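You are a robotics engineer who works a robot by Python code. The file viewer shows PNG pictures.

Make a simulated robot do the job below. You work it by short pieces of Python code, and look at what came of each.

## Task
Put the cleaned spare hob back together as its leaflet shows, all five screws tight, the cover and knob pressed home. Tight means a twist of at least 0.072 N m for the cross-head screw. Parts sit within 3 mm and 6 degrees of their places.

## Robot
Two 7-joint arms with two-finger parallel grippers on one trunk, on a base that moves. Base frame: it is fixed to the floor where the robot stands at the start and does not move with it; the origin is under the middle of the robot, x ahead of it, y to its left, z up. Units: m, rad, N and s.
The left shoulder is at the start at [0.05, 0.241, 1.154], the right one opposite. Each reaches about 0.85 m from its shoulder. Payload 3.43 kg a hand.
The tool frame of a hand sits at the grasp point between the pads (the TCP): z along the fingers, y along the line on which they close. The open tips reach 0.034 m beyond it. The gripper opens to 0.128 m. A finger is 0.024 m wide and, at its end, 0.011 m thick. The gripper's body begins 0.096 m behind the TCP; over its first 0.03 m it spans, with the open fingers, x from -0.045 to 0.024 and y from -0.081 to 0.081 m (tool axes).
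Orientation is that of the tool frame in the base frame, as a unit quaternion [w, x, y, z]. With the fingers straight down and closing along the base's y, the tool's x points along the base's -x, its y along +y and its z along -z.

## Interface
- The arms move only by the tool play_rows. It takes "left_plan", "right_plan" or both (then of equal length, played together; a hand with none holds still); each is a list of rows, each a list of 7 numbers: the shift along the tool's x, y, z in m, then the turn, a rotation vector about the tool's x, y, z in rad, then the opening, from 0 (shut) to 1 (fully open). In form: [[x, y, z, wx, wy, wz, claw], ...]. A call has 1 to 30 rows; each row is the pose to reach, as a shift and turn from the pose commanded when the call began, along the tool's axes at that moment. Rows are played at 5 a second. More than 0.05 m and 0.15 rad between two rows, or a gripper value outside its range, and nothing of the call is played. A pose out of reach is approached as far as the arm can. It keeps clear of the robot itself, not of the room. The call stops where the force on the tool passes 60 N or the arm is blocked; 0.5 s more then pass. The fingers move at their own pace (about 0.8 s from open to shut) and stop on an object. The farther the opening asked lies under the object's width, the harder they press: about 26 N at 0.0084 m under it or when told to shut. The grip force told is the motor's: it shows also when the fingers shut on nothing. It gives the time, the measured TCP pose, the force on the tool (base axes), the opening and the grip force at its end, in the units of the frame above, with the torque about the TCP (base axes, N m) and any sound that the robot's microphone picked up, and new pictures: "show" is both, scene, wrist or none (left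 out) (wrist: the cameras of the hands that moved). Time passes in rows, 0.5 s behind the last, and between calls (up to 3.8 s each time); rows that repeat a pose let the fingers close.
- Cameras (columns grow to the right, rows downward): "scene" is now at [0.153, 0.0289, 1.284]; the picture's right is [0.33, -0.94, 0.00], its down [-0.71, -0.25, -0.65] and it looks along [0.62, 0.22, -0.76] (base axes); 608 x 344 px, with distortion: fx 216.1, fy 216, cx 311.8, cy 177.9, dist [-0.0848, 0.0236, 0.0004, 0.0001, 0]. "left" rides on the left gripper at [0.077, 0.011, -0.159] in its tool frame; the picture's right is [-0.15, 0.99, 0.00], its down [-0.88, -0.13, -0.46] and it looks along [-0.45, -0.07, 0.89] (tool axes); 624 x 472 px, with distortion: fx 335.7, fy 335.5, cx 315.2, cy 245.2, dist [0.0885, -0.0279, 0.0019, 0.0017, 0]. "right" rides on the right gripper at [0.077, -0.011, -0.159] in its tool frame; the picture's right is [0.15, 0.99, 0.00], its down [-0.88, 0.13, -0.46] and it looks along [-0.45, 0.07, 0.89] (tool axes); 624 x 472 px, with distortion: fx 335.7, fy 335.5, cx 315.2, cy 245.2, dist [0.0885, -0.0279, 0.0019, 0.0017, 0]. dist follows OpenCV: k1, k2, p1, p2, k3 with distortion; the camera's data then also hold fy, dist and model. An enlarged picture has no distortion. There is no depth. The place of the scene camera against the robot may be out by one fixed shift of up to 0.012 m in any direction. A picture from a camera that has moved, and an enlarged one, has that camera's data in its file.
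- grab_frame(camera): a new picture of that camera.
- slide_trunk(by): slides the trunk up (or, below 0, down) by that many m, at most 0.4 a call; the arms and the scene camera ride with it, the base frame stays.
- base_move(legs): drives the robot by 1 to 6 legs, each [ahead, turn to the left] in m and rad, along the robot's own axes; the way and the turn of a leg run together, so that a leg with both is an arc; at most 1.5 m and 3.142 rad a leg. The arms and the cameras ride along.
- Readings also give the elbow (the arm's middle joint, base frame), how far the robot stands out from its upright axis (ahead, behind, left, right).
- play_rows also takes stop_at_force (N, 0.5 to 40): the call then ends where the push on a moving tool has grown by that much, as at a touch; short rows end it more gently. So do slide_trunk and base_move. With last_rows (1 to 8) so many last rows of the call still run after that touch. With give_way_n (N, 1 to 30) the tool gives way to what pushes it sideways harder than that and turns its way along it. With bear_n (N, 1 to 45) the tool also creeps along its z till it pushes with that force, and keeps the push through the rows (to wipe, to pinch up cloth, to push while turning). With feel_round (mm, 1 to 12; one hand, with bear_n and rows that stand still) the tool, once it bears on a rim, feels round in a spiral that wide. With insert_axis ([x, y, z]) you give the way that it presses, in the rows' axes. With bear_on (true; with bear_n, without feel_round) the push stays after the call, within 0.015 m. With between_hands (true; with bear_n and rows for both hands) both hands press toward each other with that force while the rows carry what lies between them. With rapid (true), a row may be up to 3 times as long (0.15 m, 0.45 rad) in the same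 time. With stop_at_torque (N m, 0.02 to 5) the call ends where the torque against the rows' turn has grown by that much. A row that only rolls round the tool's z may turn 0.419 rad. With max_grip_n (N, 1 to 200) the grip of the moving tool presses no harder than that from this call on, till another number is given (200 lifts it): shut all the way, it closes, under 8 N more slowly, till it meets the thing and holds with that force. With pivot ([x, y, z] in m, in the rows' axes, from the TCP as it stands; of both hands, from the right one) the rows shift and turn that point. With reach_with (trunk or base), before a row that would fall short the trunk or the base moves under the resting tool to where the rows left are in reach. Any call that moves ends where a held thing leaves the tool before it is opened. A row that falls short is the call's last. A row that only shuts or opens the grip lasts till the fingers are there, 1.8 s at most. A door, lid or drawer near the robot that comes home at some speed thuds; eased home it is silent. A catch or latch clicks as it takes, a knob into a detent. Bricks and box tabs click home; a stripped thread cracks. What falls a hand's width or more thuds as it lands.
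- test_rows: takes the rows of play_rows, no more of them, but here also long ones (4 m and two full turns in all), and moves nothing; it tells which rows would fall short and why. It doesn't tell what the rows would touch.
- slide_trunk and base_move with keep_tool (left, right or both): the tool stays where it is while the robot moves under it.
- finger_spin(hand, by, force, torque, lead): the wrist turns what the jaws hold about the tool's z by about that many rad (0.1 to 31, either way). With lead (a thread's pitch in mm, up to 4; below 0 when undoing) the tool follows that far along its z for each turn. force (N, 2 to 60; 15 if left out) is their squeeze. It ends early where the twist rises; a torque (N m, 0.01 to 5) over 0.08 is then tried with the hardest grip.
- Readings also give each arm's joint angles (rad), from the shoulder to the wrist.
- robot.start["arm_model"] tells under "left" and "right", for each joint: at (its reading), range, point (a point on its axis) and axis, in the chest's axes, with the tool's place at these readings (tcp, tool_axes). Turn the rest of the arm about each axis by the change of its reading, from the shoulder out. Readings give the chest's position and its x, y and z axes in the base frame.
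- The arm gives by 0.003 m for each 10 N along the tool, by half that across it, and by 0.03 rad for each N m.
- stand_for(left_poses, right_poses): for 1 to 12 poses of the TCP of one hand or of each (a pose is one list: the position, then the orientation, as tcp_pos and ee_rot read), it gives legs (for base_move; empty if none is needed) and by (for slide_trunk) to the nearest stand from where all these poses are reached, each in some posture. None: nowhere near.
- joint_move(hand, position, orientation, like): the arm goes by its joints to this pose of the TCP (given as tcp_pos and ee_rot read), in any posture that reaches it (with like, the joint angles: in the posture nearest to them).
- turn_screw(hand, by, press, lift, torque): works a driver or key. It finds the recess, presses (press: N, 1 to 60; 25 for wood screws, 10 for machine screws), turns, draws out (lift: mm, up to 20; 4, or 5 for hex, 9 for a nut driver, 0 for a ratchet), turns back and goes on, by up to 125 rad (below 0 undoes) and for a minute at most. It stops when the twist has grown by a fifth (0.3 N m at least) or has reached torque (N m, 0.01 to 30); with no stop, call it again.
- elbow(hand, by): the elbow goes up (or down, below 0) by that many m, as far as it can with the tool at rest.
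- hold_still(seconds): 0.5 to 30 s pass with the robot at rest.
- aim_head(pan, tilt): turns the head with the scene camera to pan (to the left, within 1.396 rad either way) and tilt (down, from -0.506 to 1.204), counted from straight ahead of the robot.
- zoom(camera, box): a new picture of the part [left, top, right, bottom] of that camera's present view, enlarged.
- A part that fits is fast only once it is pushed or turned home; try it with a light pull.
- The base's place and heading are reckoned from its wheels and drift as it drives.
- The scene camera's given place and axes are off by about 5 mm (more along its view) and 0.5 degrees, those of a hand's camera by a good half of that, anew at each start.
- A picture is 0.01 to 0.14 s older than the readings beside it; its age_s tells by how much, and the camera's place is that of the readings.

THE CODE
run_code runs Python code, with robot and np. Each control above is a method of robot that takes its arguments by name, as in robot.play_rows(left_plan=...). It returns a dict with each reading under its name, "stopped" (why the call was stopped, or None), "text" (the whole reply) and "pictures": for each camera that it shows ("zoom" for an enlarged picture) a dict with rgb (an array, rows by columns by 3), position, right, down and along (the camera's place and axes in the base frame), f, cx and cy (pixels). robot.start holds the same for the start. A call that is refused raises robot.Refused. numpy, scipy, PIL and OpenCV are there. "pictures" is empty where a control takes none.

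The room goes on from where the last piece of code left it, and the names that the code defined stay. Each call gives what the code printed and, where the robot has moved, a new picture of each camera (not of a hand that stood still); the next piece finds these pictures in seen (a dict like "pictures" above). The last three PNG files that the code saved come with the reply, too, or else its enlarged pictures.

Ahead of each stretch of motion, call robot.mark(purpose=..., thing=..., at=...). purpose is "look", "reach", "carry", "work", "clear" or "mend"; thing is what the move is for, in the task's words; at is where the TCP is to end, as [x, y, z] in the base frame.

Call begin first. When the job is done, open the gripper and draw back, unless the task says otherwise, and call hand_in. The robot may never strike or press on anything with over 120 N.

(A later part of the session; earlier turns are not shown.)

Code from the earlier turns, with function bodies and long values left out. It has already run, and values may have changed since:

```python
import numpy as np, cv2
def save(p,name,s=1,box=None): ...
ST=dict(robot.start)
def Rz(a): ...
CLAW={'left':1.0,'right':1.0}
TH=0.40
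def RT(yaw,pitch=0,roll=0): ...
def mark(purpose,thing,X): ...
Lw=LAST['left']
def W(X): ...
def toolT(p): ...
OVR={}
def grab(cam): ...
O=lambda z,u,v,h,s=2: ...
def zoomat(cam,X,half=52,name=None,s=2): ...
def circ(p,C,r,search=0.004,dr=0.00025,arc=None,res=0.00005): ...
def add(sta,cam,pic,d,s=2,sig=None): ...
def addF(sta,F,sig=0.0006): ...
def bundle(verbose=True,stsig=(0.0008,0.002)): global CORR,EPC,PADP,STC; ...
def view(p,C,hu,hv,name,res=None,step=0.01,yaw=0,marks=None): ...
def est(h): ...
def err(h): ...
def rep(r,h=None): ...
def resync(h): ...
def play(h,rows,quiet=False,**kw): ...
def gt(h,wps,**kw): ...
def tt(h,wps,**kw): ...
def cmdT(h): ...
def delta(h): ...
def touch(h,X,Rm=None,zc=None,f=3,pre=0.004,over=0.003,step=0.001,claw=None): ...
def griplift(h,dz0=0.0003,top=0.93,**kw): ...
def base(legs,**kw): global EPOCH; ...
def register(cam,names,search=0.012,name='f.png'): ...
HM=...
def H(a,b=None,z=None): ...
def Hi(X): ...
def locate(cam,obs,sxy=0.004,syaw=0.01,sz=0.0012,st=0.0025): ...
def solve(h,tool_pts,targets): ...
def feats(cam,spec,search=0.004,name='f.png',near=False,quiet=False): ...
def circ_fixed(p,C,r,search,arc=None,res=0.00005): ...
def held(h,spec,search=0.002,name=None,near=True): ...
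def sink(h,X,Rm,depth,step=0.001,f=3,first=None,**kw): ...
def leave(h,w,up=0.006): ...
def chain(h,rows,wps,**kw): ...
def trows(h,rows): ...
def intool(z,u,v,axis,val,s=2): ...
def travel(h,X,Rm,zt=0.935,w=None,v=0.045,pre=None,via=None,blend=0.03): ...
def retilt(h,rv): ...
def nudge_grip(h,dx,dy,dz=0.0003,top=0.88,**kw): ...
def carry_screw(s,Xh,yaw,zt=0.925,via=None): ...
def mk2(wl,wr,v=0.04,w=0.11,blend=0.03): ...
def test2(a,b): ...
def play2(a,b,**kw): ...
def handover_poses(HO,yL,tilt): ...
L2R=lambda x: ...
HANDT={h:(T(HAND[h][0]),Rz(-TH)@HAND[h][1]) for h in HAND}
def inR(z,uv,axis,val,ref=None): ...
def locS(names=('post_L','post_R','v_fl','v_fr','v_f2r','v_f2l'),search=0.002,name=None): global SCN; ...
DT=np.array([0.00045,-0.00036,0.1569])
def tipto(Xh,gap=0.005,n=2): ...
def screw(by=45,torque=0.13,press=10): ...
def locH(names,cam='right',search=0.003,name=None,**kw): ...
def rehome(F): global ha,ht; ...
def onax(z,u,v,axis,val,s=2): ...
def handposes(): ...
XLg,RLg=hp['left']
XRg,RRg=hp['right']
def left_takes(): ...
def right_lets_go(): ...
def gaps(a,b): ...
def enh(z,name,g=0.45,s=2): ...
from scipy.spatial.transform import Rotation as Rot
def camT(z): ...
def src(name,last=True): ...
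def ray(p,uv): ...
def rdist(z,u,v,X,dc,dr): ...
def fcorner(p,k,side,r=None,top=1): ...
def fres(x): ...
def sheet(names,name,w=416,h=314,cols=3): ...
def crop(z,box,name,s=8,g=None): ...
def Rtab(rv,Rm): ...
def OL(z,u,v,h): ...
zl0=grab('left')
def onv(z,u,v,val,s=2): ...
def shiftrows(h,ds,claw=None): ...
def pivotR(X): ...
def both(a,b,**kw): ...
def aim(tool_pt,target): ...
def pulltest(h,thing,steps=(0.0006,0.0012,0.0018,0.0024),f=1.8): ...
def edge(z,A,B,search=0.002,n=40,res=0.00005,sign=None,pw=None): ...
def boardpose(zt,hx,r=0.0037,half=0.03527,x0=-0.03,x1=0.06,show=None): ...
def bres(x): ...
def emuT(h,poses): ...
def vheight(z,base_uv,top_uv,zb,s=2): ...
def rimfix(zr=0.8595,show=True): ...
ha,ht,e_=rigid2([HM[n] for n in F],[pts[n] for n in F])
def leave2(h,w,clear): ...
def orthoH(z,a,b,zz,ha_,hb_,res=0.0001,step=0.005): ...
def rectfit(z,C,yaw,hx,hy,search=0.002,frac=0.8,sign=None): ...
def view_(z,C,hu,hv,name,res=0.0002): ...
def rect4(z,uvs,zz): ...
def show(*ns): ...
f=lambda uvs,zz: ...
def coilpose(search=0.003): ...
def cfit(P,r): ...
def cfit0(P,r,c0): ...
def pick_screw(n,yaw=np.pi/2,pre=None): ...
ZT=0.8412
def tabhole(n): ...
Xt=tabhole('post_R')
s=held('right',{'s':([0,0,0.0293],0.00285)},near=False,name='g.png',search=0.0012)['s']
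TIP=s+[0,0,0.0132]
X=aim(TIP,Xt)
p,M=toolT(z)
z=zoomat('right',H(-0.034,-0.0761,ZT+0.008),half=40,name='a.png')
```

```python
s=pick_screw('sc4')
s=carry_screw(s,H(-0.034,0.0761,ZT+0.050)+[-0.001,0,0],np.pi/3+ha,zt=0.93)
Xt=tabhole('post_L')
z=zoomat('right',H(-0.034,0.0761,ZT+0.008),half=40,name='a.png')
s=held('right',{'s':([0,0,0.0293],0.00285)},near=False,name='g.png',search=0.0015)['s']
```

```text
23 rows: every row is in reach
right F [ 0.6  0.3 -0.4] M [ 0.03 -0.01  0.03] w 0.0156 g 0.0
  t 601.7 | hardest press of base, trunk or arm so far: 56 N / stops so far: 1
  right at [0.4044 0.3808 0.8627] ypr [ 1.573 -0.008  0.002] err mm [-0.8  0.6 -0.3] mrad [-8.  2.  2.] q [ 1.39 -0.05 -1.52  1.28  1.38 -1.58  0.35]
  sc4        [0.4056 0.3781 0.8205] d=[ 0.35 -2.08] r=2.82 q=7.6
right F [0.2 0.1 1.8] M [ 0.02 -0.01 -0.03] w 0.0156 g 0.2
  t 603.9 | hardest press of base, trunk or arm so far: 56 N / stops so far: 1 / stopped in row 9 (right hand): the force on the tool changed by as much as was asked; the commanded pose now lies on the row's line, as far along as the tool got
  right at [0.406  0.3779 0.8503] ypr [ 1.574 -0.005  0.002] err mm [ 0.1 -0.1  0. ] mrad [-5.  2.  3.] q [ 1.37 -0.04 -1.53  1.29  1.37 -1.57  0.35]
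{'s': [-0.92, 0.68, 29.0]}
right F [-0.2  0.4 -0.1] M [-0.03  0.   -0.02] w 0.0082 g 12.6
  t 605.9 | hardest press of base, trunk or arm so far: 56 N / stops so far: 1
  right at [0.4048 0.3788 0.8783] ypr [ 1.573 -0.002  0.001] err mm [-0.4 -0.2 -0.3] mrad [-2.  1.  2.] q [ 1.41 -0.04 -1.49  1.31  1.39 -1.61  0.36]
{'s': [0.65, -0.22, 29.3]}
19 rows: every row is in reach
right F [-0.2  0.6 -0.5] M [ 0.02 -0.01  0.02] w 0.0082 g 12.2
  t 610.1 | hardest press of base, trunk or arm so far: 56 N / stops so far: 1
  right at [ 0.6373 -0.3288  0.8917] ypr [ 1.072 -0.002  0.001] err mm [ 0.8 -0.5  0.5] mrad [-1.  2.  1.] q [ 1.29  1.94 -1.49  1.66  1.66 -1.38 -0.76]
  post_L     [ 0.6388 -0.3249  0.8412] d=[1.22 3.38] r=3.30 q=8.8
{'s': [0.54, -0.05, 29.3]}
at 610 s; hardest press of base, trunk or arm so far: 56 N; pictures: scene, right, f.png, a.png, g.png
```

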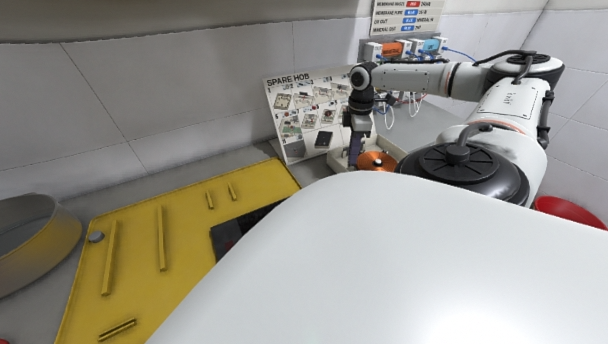

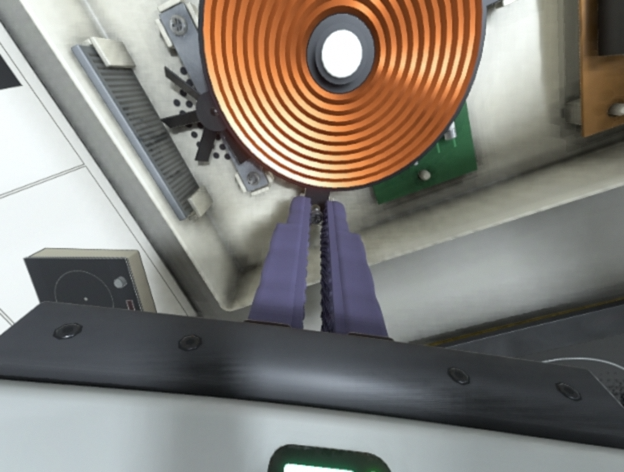

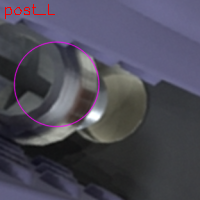

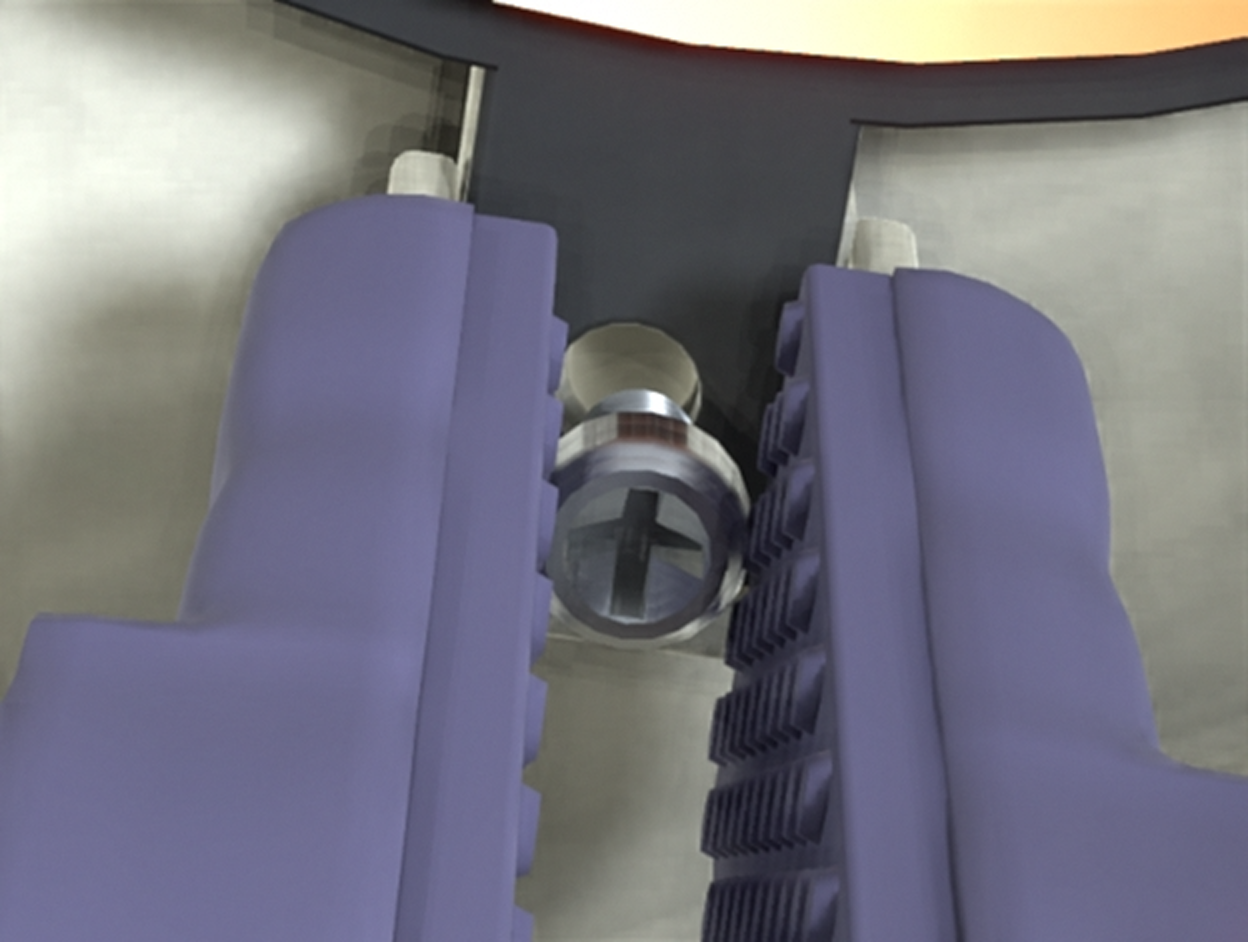

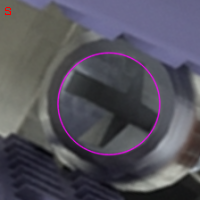

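```python
c,e=cfit0([O(z,*uv,ZT) for uv in [(566,352),(590,329),(630,322),(665,332),(692,358),(702,395)]],0.0033,H('post_L')); print((c-H('post_L')[:2])*1000,e, intool(z,638,390,2,0.0425)*1000)
TIP=s+[0,0,0.0132]
X=aim(TIP,np.r_[c,ZT]); assert np.linalg.norm(X-cmdT('right'))<0.003
r=sink('right',X,None,0.020,f=2.5,first=[.002,.004,.006])
z=zoomat('right',H(-0.034,0.0761,ZT+0.008),half=40,name='a.png',s=1); p,M=toolT(z); print(p[2],'tip',(p+M@TIP)[2])
```

```text
[-0.113  -0.3457] [-0.08  0.05  0.    0.   -0.01 -0.03] [ 2.4398 -0.4233 42.5   ]
  off mm [ 1.11  1.19 -8.57]
right F [ 0.1 -0.2 -0.1] M [ 0.01 -0.    0.02] w 0.0082 g 12.3
  t 612.4 | hardest press of base, trunk or arm so far: 56 N / stops so far: 1 / stopped in row 9 (right hand): the force on the tool changed by as much as was asked; the commanded pose now lies on the row's line, as far along as the tool got
  right at [ 0.6382 -0.3261  0.8813] ypr [ 1.072 -0.001  0.001] err mm [0.5 1.  0. ] mrad [-1.  2.  1.] q [ 1.28  1.93 -1.52  1.66  1.66 -1.35 -0.75]
  sank to 0.8813
0.8817119074471347 tip 0.839210897267405
at 612 s; hardest press of base, trunk or arm so far: 56 N; pictures: scene, right, a.png
```

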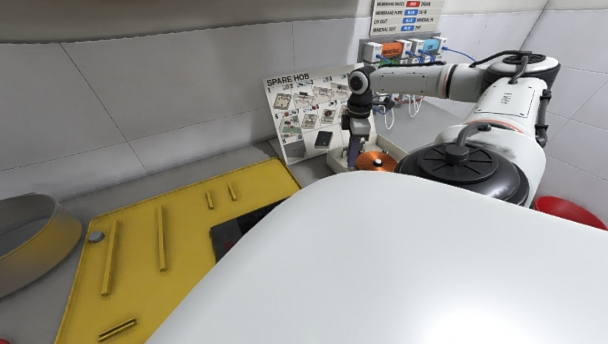

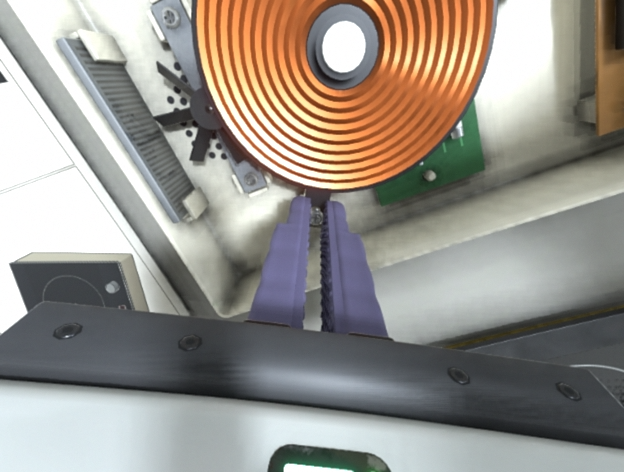

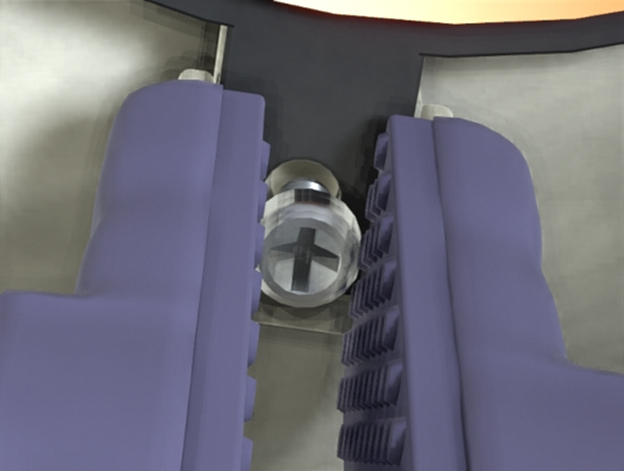

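```python
z=zoomat('right',H(-0.034,0.0761,ZT+0.004),half=20,name='a.png',s=2)
```

```text
at 612 s; hardest press of base, trunk or arm so far: 56 N; pictures: a.png
```

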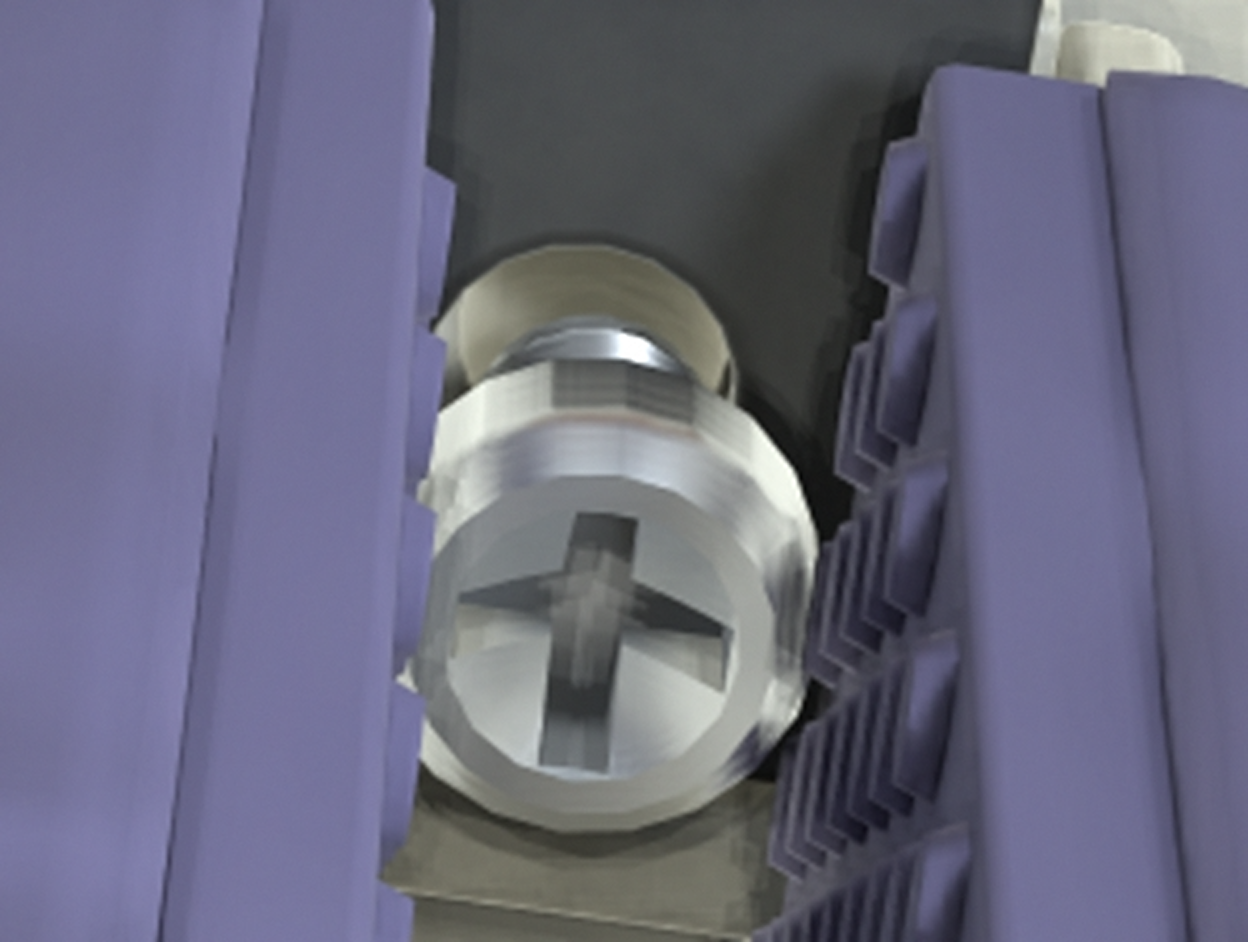

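```python
c,e=cfit0([O(z,*uv,ZT) for uv in [(437,322),(470,275),(520,250),(585,243),(650,258),(705,300),(737,365)]],0.0033,H('post_L')); print((c-H('post_L')[:2])*1000,e)
X=aim(TIP,np.r_[c,ZT]); assert np.linalg.norm(X-cmdT('right'))<0.003
r=sink('right',X,None,0.007,f=2.5,first=[-0.0006,0.0])
z=zoomat('right',H(-0.034,0.0761,ZT+0.008),half=40,name='a.png',s=1); p,M=toolT(z); print(p[2],'tip',(p+M@TIP)[2])
```

```text
[ 0.8641 -0.434 ] [-0.04  0.07  0.02 -0.04 -0.01  0.    0.02]
  off mm [ 0.08 -1.08  1.99]
right F [-0.6 -0.6 -0.9] M [-0.02  0.01 -0.01] w 0.0082 g 12.8
  t 614.2 | hardest press of base, trunk or arm so far: 56 N / stops so far: 1 / stopped in row 7 (right hand): the force on the tool changed by as much as was asked; the commanded pose now lies on the row's line, as far along as the tool got
  right at [ 0.6384 -0.3279  0.8787] ypr [ 1.072 -0.002  0.002] err mm [0.7 0.3 0. ] mrad [-1.  2.  1.] q [ 1.28  1.93 -1.52  1.66  1.66 -1.34 -0.75]
  sank to 0.8787
0.8797526898101004 tip 0.8372514040287757
at 614 s; hardest press of base, trunk or arm so far: 56 N; pictures: scene, a.png
```

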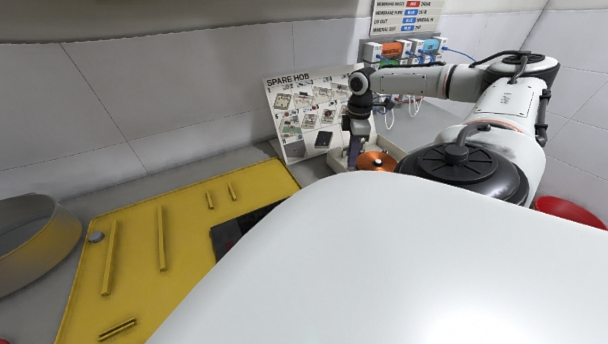

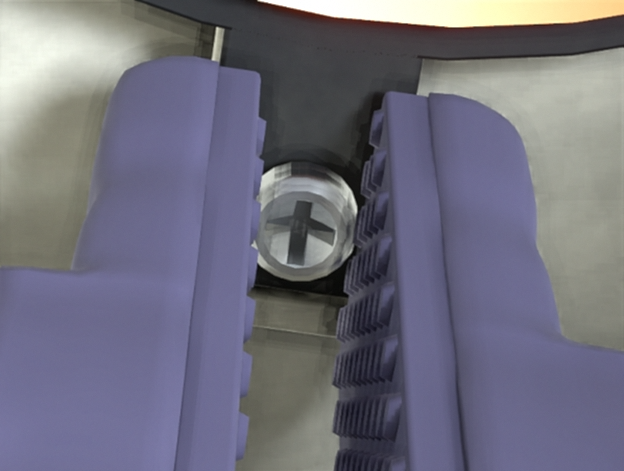

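```python
mark('clear','screw',W(cmdT('right')+[0,0,0.014]))
r=play('right',leave2('right',0.016,0.014),quiet=True)
zb_=zoomat('right',H(-0.034,0.0761,ZT+0.008),half=40)
s=pick_screw('sc5')
s=carry_screw(s,H(-0.166,0,ZT+0.050)+[-0.001,0,0],ha,zt=0.935)
z=zoomat('right',H(-0.166,0,ZT+0.006),half=26,name='a.png')
s=held('right',{'s':([0,0,0.0293],0.00285)},near=False,name='g.png',search=0.0015)['s']
save(zb_,'b.png',1)
```

```text
20 rows: every row is in reach
right F [-0.3  0.3 -0.6] M [ 0.01 -0.02  0.  ] w 0.0163 g 0.0
  t 619.9 | hardest press of base, trunk or arm so far: 56 N / stops so far: 1
  right at [0.4046 0.4157 0.8622] ypr [ 1.575 -0.006  0.002] err mm [-0.4  0.3 -0.8] mrad [-6.  2.  4.] q [ 1.37 -0.18 -1.48  1.06  1.34 -1.59  0.25]
  sc5        [0.4046 0.4133 0.8205] d=[-0.47 -2.05] r=2.84 q=8.3
right F [-0.9 -0.6  0.5] M [ 0.01 -0.01  0.03] w 0.0163 g 0.0
  t 622.0 | hardest press of base, trunk or arm so far: 56 N / stops so far: 1 / stopped in row 8 (right hand): the force on the tool changed by as much as was asked; the commanded pose now lies on the row's line, as far along as the tool got
  right at [0.4054 0.4136 0.8505] ypr [ 1.574 -0.003  0.001] err mm [ 0.2 -0.1  0. ] mrad [-3.  1.  3.] q [ 1.35 -0.16 -1.49  1.07  1.33 -1.57  0.25]
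{'s': [-0.4, 0.43, 29.0]}
right F [0.5 0.4 0.1] M [ 0.01 -0.01 -0.03] w 0.0084 g 13.3
  t 624.0 | hardest press of base, trunk or arm so far: 56 N / stops so far: 1
  right at [0.4054 0.4149 0.8794] ypr [ 1.573 -0.004  0.   ] err mm [0.6 0.8 0.6] mrad [-4.  0.  2.] q [ 1.4  -0.17 -1.45  1.08  1.35 -1.62  0.26]
{'s': [-0.06, -0.2, 29.3]}
21 rows: right hand would fall short: row 11, 12, 13, 14, 15, 16, 17 (row 11: joint 4 at its end (1 is at the shoulder); short by 0.019 m and 0.035 rad; another posture of the arm reaches the last pose; with reach_with the robot looks for a place from which the rows are in reach)
Traceback (most recent call last):
  File "code239", line 5, in <module>
    s=carry_screw(s,H(-0.166,0,ZT+0.050)+[-0.001,0,0],ha,zt=0.935)
  File "code78", line 16, in carry_screw
    travel('right',Xh,RT(yaw),zt=zt,via=via); return s
    ~~~~~~^^^^^^^^^^^^^^^^^^^^^^^^^^^^^^^^^^
  File "code71", line 10, in travel
    assert trows(h,rows); return play(h,rows)
           ~~~~~^^^^^^^^
AssertionError
at 624 s; hardest press of base, trunk or arm so far: 56 N; pictures: scene, right, f.png, g.png
```

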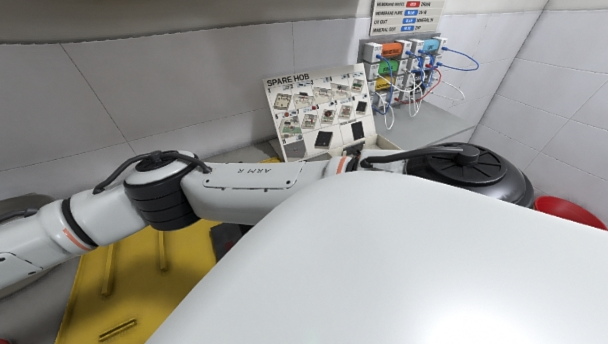

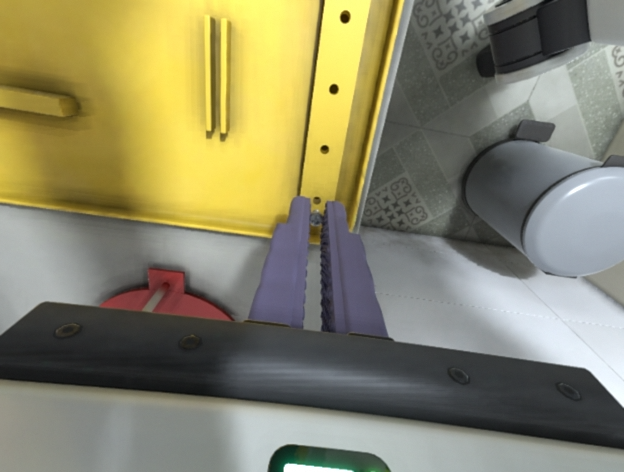

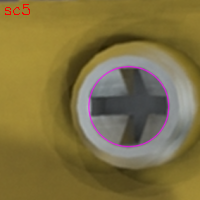

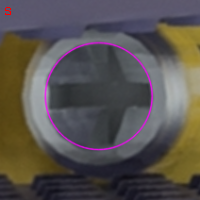

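```python
Xh=H(-0.166,0,ZT+0.050)+[-0.001,0,0]
travel('right',Xh,RT(ha),zt=0.935,via=[([0.55,-0.05,0.935],RT(0.65))],blend=0.06)
z=zoomat('right',H(-0.166,0,ZT+0.006),half=26,name='a.png')
s=held('right',{'s':([0,0,0.0293],0.00285)},near=False,name='g.png',search=0.0015)['s']
save(zb_,'b.png',1)
```

```text
22 rows: every row is in reach
right F [-0.  -0.1 -1. ] M [-0.04 -0.    0.  ] w 0.0084 g 13.0
  t 628.8 | hardest press of base, trunk or arm so far: 56 N / stops so far: 1
  right at [ 0.5082 -0.4071  0.8918] ypr [ 0.025 -0.006 -0.002] err mm [1.8 0.4 0.6] mrad [-2.  6.  1.] q [ 1.37  2.38 -1.63  1.88  1.65 -1.34  0.06]
{'s': [-0.15, -0.17, 29.3]}
at 629 s; hardest press of base, trunk or arm so far: 56 N; pictures: scene, right, a.png, g.png, b.png
```

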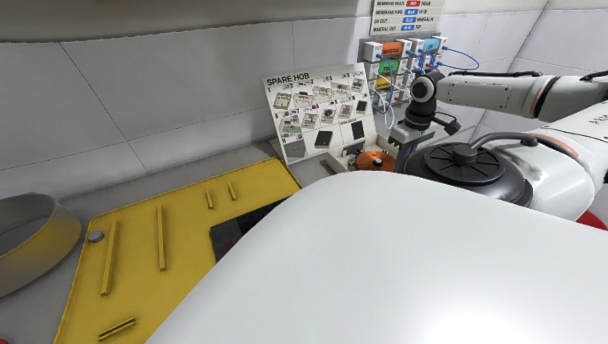

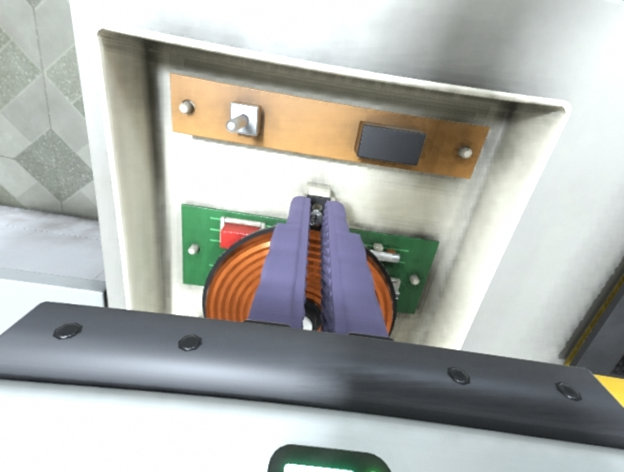

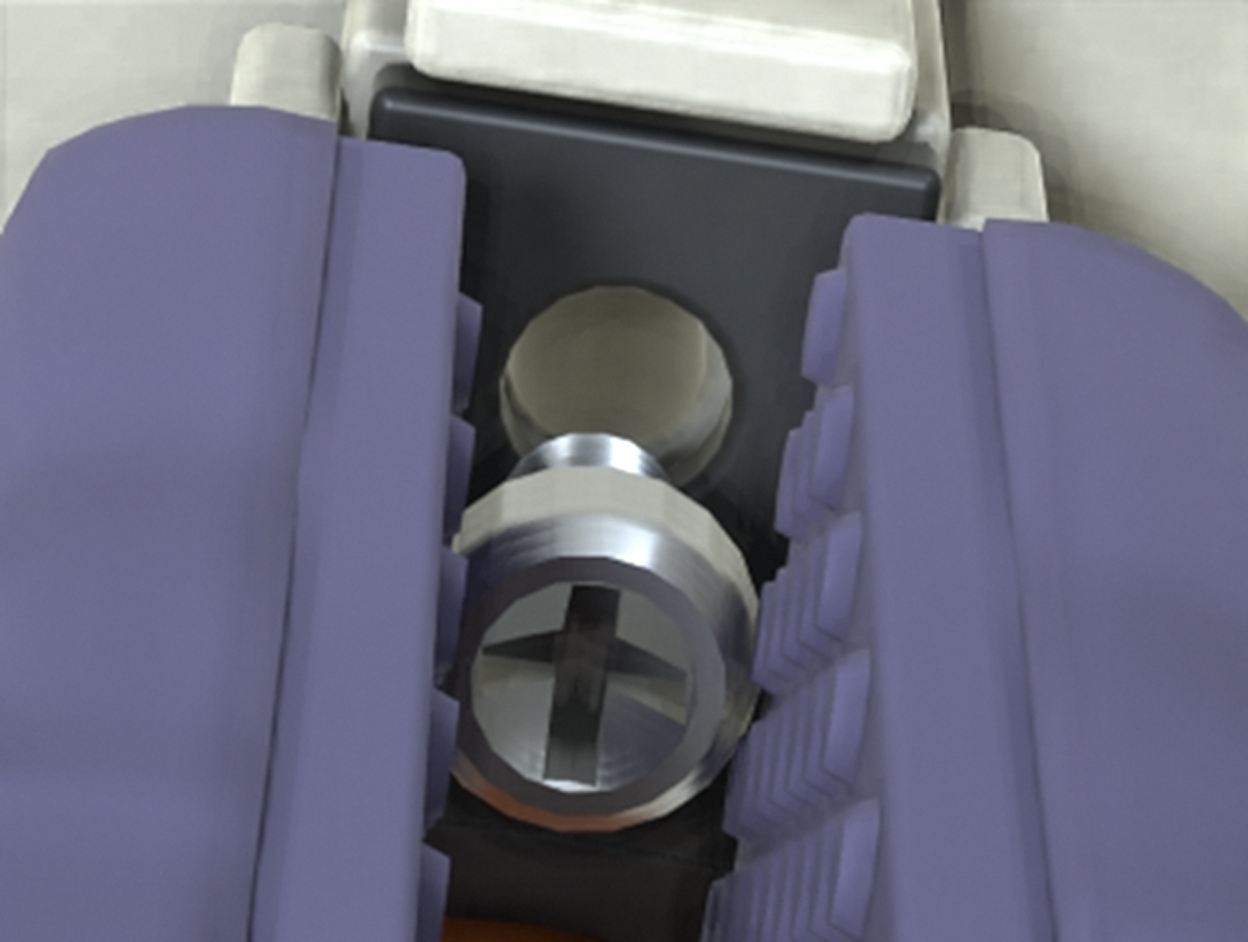

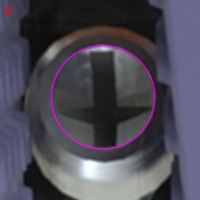

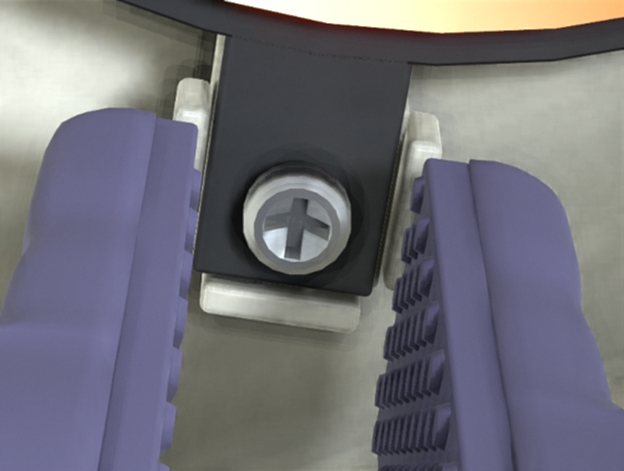

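```python
c,e=cfit0([O(z,*uv,ZT) for uv in [(499,385),(520,330),(555,298),(612,286),(665,297),(710,333),(733,390)]],0.0033,H('post_front')); print((c-H('post_front')[:2])*1000,e)
TIP=s+[0,0,0.0132]
X=aim(TIP,np.r_[c,ZT]+[0,-0.0002,0]); assert np.linalg.norm(X-cmdT('right'))<0.003
r=sink('right',X,None,0.020,f=2.5,first=[.002,.004,.006])
z=zoomat('right',H(-0.166,0,ZT+0.008),half=40,name='a.png',s=1); p,M=toolT(z); print(p[2],'tip',(p+M@TIP)[2])
```

```text
[ 0.1365 -0.2628] [-0.06 -0.    0.07 -0.01 -0.02 -0.03  0.01]
  off mm [-0.06  0.55 -7.81]
right F [-0.3 -1.2 -0.4] M [-0.01  0.05 -0.01] w 0.0084 g 12.7
  t 631.6 | hardest press of base, trunk or arm so far: 56 N / stops so far: 1 / stopped in row 12 (right hand): the force on the tool changed by as much as was asked; the commanded pose now lies on the row's line, as far along as the tool got
  right at [ 0.5074 -0.4073  0.8781] ypr [ 0.024 -0.008 -0.002] err mm [ 1.  -0.3  0. ] mrad [-3.  8.  1.] q [ 1.38  2.37 -1.67  1.87  1.63 -1.31  0.06]
  sank to 0.8781
0.8782879952131448 tip 0.8357891865620499
at 632 s; hardest press of base, trunk or arm so far: 56 N; pictures: scene, right, a.png
```

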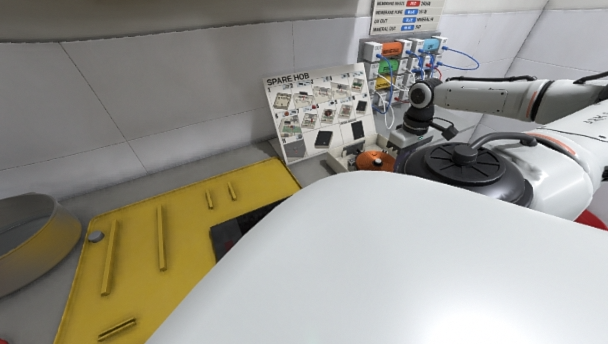

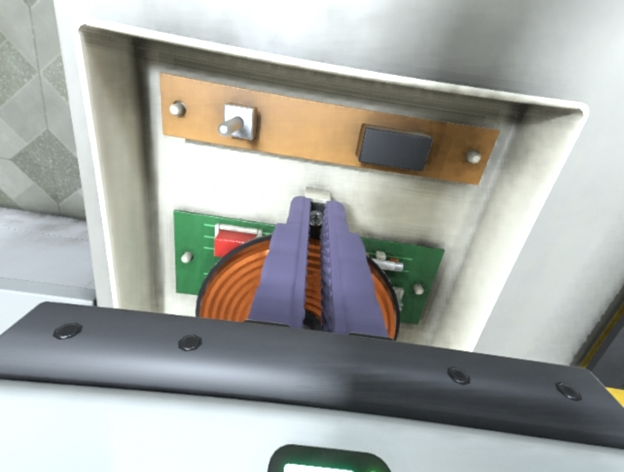

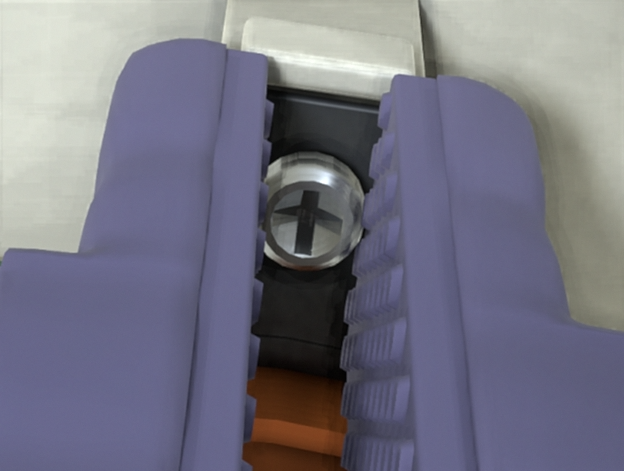

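```python
mark('clear','screw',W(cmdT('right')+[0,0,0.014]))
r=play('right',leave2('right',0.016,0.014),quiet=True)
OVR.clear()
zR1=zoomat('right',H(-0.243,-0.115,0.861),half=40); zR2=zoomat('right',H(-0.243,0.115,0.861),half=40); zR3=zoomat('right',H(-0.2141,-0.0505,0.865),half=40); zR4=zoomat('right',H(-0.166,0,0.85),half=40)
save(np.vstack([np.hstack([zR1['rgb'],zR2['rgb']]),np.hstack([zR3['rgb'],zR4['rgb']])]),'a.png',1)
show('handover_poses','mk2','test2','play2','est','err','resync','shiftrows')
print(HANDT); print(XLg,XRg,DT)
zl=grab('left'); save(zl,'b.png',1)
```

```text
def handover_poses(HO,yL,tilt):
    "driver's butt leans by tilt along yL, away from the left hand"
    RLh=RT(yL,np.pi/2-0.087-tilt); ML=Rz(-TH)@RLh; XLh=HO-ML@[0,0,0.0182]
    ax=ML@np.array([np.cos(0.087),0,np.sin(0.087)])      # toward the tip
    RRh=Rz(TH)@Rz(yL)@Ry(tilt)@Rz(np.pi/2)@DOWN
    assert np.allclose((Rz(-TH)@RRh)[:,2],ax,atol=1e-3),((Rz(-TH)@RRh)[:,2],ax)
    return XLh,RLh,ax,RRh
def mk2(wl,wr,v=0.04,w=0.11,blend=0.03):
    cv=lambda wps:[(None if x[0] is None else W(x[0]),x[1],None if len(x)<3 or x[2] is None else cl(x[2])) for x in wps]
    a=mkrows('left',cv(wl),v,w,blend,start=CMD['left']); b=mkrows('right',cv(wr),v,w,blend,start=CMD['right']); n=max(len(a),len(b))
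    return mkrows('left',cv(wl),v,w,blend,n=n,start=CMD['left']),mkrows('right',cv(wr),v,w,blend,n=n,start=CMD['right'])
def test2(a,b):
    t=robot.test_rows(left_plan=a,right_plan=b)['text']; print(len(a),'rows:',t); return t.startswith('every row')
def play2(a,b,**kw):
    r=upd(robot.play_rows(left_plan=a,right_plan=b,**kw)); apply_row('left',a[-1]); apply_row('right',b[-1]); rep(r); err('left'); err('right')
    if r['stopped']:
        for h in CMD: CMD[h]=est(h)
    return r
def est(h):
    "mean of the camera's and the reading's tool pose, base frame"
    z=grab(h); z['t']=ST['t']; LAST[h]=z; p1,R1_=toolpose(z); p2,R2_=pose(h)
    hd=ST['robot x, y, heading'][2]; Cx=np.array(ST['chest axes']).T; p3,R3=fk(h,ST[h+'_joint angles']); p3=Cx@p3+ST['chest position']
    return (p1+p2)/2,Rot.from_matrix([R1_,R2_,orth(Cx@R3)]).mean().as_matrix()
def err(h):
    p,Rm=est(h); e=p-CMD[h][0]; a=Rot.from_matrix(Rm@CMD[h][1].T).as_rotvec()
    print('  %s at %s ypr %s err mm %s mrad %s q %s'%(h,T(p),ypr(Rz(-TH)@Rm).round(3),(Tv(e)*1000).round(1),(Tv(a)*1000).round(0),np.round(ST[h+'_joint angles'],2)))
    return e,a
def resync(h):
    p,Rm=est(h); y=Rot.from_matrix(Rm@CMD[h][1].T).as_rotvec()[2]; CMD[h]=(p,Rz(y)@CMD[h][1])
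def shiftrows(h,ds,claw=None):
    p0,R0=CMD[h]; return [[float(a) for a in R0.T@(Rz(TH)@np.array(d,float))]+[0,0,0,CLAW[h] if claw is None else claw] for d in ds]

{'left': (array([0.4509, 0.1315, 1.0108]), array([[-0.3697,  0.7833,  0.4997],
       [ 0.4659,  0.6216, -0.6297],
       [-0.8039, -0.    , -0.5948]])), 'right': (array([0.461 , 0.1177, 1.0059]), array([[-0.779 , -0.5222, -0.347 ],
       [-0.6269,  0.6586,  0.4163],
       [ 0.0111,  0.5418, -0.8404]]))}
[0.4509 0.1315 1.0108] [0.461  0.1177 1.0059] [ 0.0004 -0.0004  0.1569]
at 633 s; hardest press of base, trunk or arm so far: 56 N; pictures: scene, right, a.png, b.png
```

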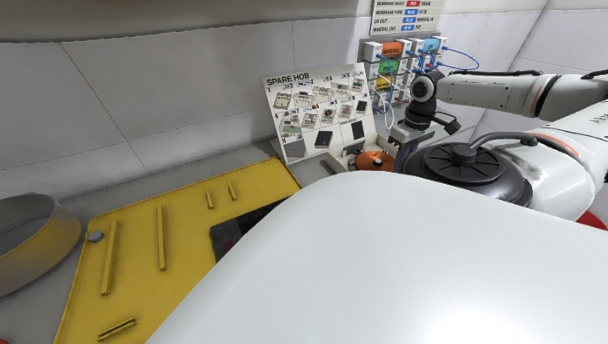

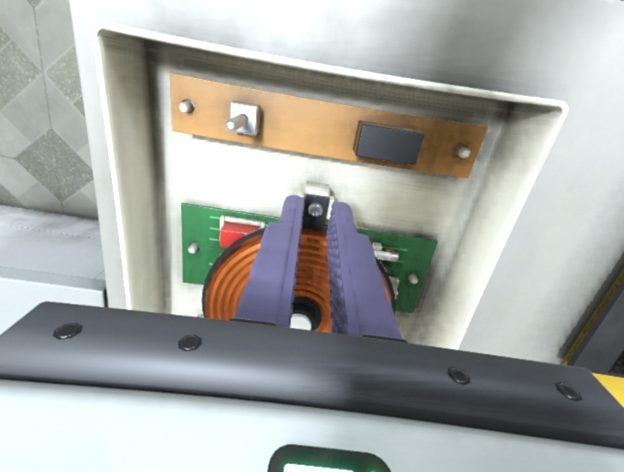

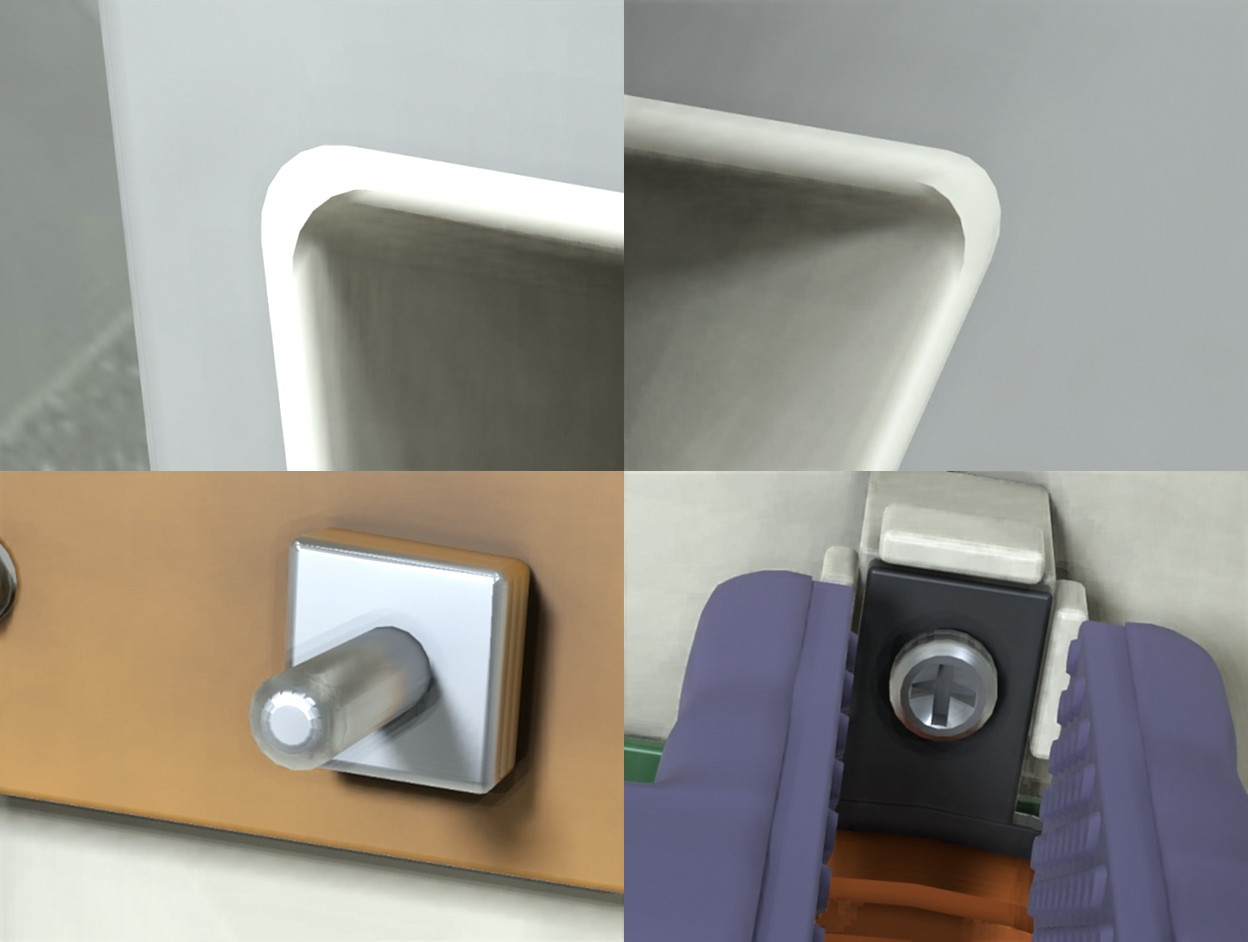

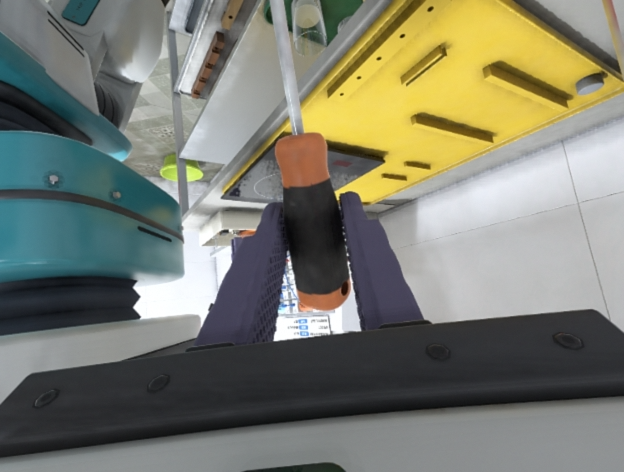

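```python
L=[k for k,v in globals().items() if isinstance(v,dict) and v.get('cam')=='left' and 'rgb' in v]; print(L)
for k in L: print(k,globals()[k]['rgb'].shape,globals()[k].get('f'),toolT(globals()[k])[0])
print(RLg,RRg,CLAW, ST['left_gripper_width'],ST['left_grasp_force'])
sheet(L,'a.png')
```

```text
['zL', 'zL2', 'z_', 'zl1', 'zl2', 'L2', 'zC', 'zE', 'zF', 'zE2', 'zDrvRef', 'Lw', 'zs3', 'zl_', 'zUnder', 'zU2', 'z4', 'za', 'zl0', 'zk2', 'zl']
zL (471, 624, 3) 1592.2 [0.5138 0.204  1.1391]
zL2 (471, 624, 3) 607.0 [0.5138 0.204  1.1391]
z_ (471, 624, 3) 594.8 [ 0.6603 -0.0786  0.8753]
zl1 (471, 624, 3) 4780.3 [0.2209 0.4386 1.0495]
zl2 (471, 624, 3) 1592.2 [0.5138 0.204  1.1391]
L2 (472, 624, 3) 335.7 [ 0.6222 -0.0745  1.0012]
zC (471, 624, 3) 943.2 [ 0.6222 -0.0745  1.0012]
zE (471, 624, 3) 883.2 [ 0.6236 -0.082   0.8763]
zF (471, 624, 3) 561.0 [ 0.5739 -0.0483  0.9656]
zE2 (471, 624, 3) 883.2 [ 0.6596 -0.0803  0.8806]
zDrvRef (471, 624, 3) 594.8 [ 0.6603 -0.0786  0.8753]
Traceback (most recent call last):
  File "code243", line 2, in <module>
    for k in L: print(k,globals()[k]['rgb'].shape,globals()[k].get('f'),toolT(globals()[k])[0])
                                                                        ~~~~~^^^^^^^^^^^^^^
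  File "code43", line 17, in toolT
    t,Q0=M0[p['cam']]; Rt=p['Q']@Q0.T; return p['P']-Rt@t,Rt
                          ~^^^^^
KeyError: 'Q'
at 633 s; hardest press of base, trunk or arm so far: 56 N; pictures: none, as the robot has not moved
```

```python
print(RLg,RRg,CLAW, ST['left_gripper_width'],ST['left_grasp_force'])
sheet(['L2','zDrvRef','Lw','zs3','zl_','zUnder','zU2','z4','za','zl0','zk2','zl'],'a.png')
```

```text
[[-0.5263  0.4658  0.7114]
 [ 0.277   0.8849 -0.3744]
 [-0.8039 -0.     -0.5948]] [[-0.4597 -0.7436 -0.4855]
 [-0.888   0.3918  0.2409]
 [ 0.0111  0.5418 -0.8404]] {'left': 0.0, 'right': 0.125} 0.0325 26.1
at 633 s; hardest press of base, trunk or arm so far: 56 N; pictures: a.png
```

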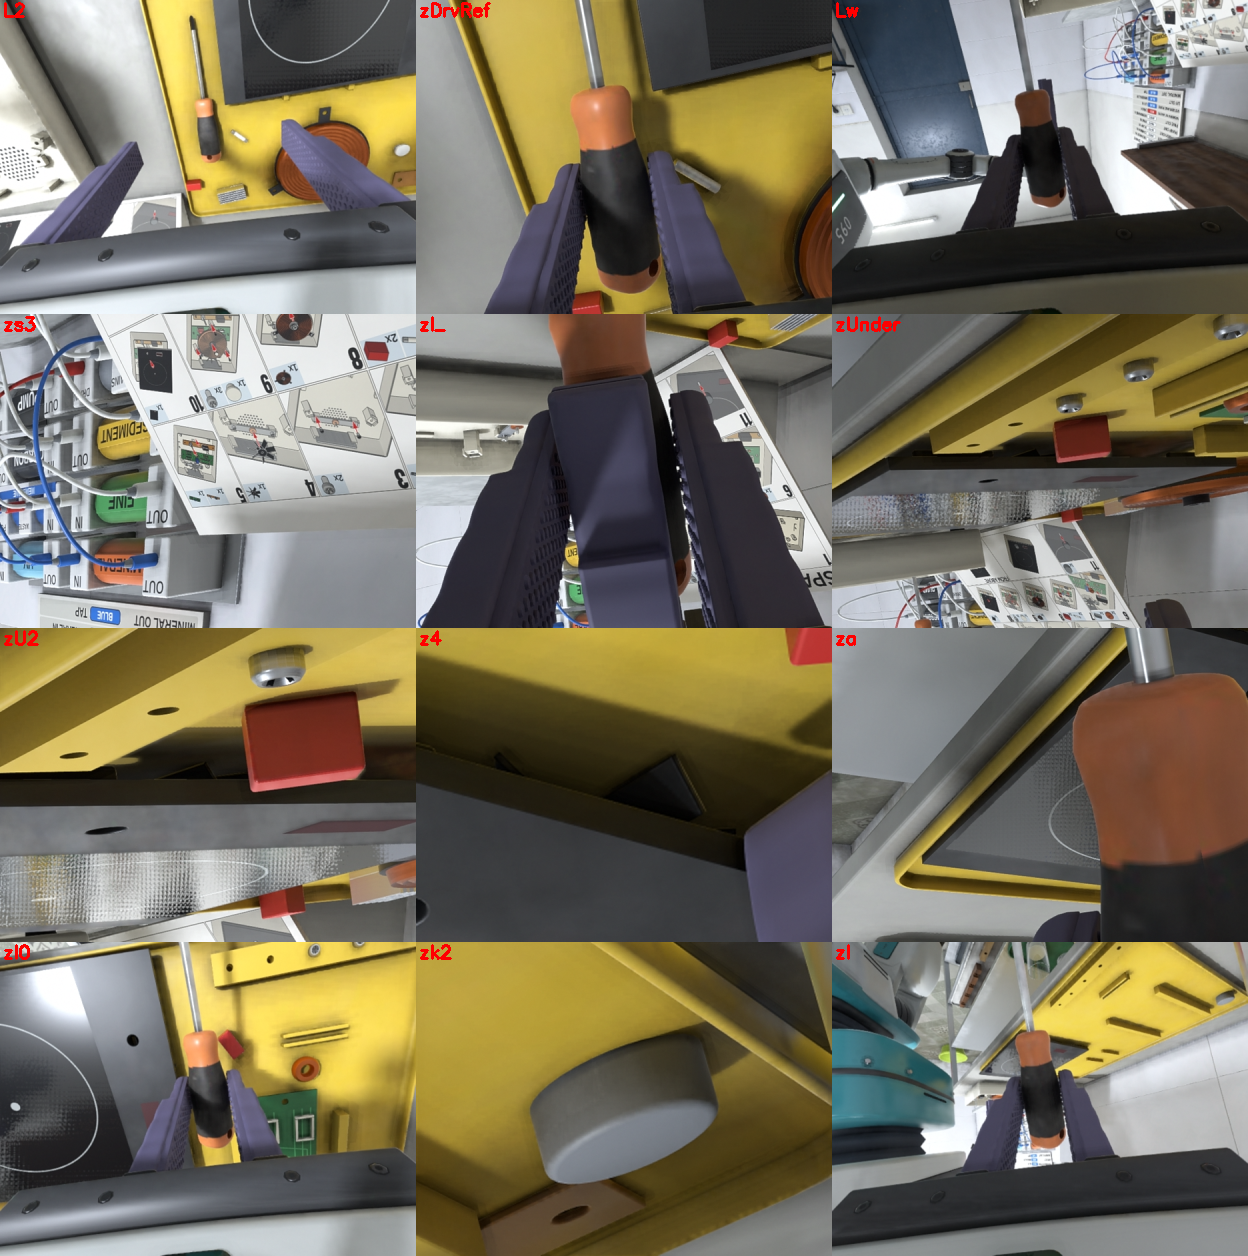

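```python
crop=lambda z:cv2.resize(z['rgb'][0:330,240:390],None,fx=2.7,fy=2.7,interpolation=cv2.INTER_CUBIC)
ims=[crop(x) for x in (Lw,zl0,zl)]
im=np.hstack(ims).copy()
for y in (358,500,840): cv2.line(im,(0,y),(im.shape[1],y),(0,255,0),1)
save(im,'a.png',1)
```

```text
at 633 s; hardest press of base, trunk or arm so far: 56 N; pictures: a.png
```

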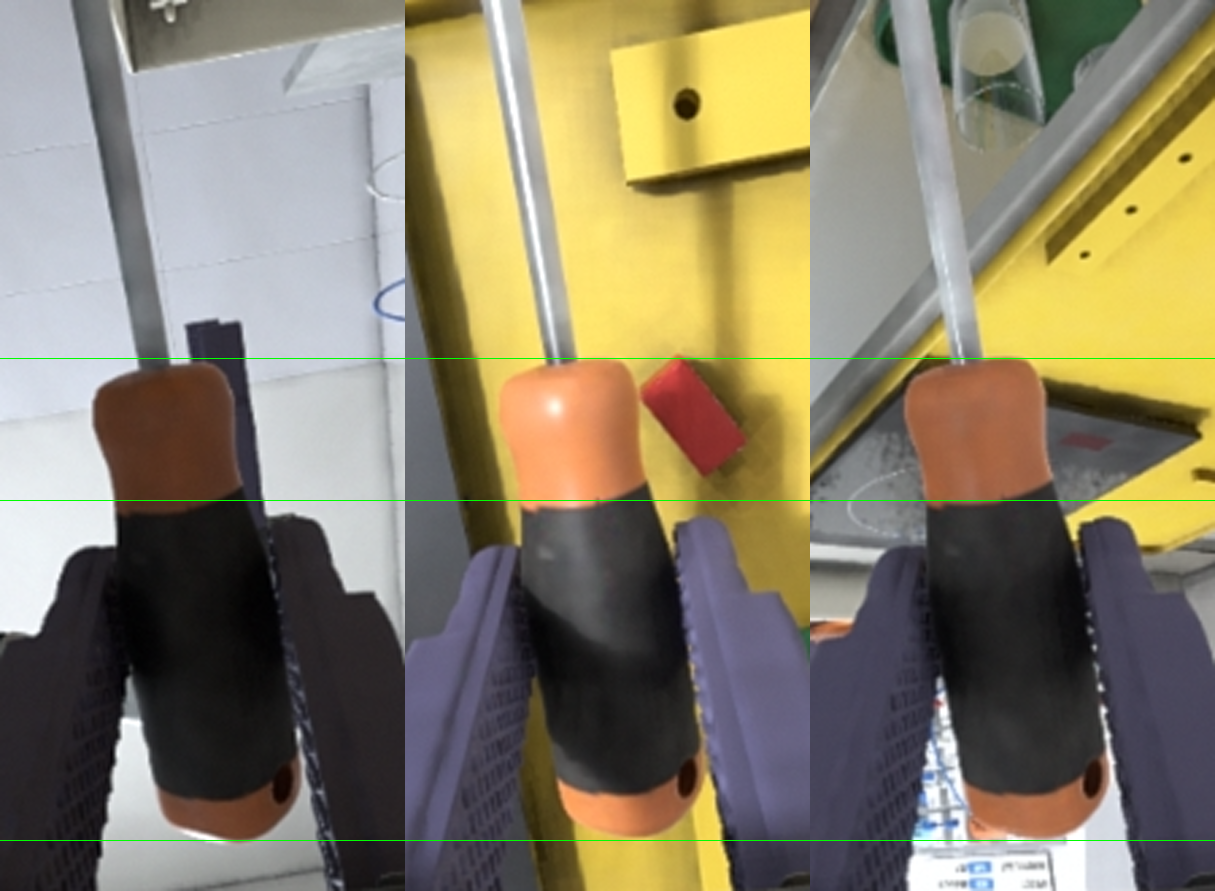

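```python
zR=(Rz(-TH)@RRg)[:,2]; Xpre=XRg-0.11*zR
c=cmdT('right')
a,b=mk2([(XLg,RLg)],[([c[0]+0.005,c[1]+0.015,0.94],None),([0.56,-0.12,1.07],Rot.from_matrix([RT(ha),RRg]).mean([0.35,0.65]).as_matrix(),0.05),(Xpre,RRg,0.05)],v=0.045,w=0.12,blend=0.05)
print(gaps(a,b)); assert test2(a,b)
mark('reach','screwdriver',W(XRg))
r=play2(a,b)
z=grab('right'); save(z,'a.png',2)
```

```text
[np.float64(0.757), np.float64(0.705), np.float64(0.65), np.float64(0.594), np.float64(0.54), np.float64(0.488), np.float64(0.439), np.float64(0.393), np.float64(0.333), np.float64(0.262), np.float64(0.19), np.float64(0.118), np.float64(0.05), np.float64(0.027)]
14 rows: every row is in reach
left F [-0.5 -0.9  0.3] M [ 0.03 -0.03  0.06] w 0.0325 g 25.9
right F [-0.3  1.  -0.2] M [0.02 0.01 0.02] w 0.0499 g 0.1
  t 636.1 | hardest press of base, trunk or arm so far: 56 N / stops so far: 1
  left at [0.4509 0.1286 1.0116] ypr [-0.903  0.936  0.001] err mm [-0.  -2.9  0.8] mrad [-2. -2. -2.] q [ 1.51  0.37 -1.52  2.06  1.29 -0.71  0.3 ]
  right at [0.5008 0.0735 1.099 ] ypr [ 0.679 -0.018  0.571] err mm [1.6 1.5 0.7] mrad [-6.  4.  1.] q [ 1.35  1.22 -0.81  2.    2.18 -1.7   0.87]
at 636 s; hardest press of base, trunk or arm so far: 56 N; pictures: scene, right, left, a.png
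```

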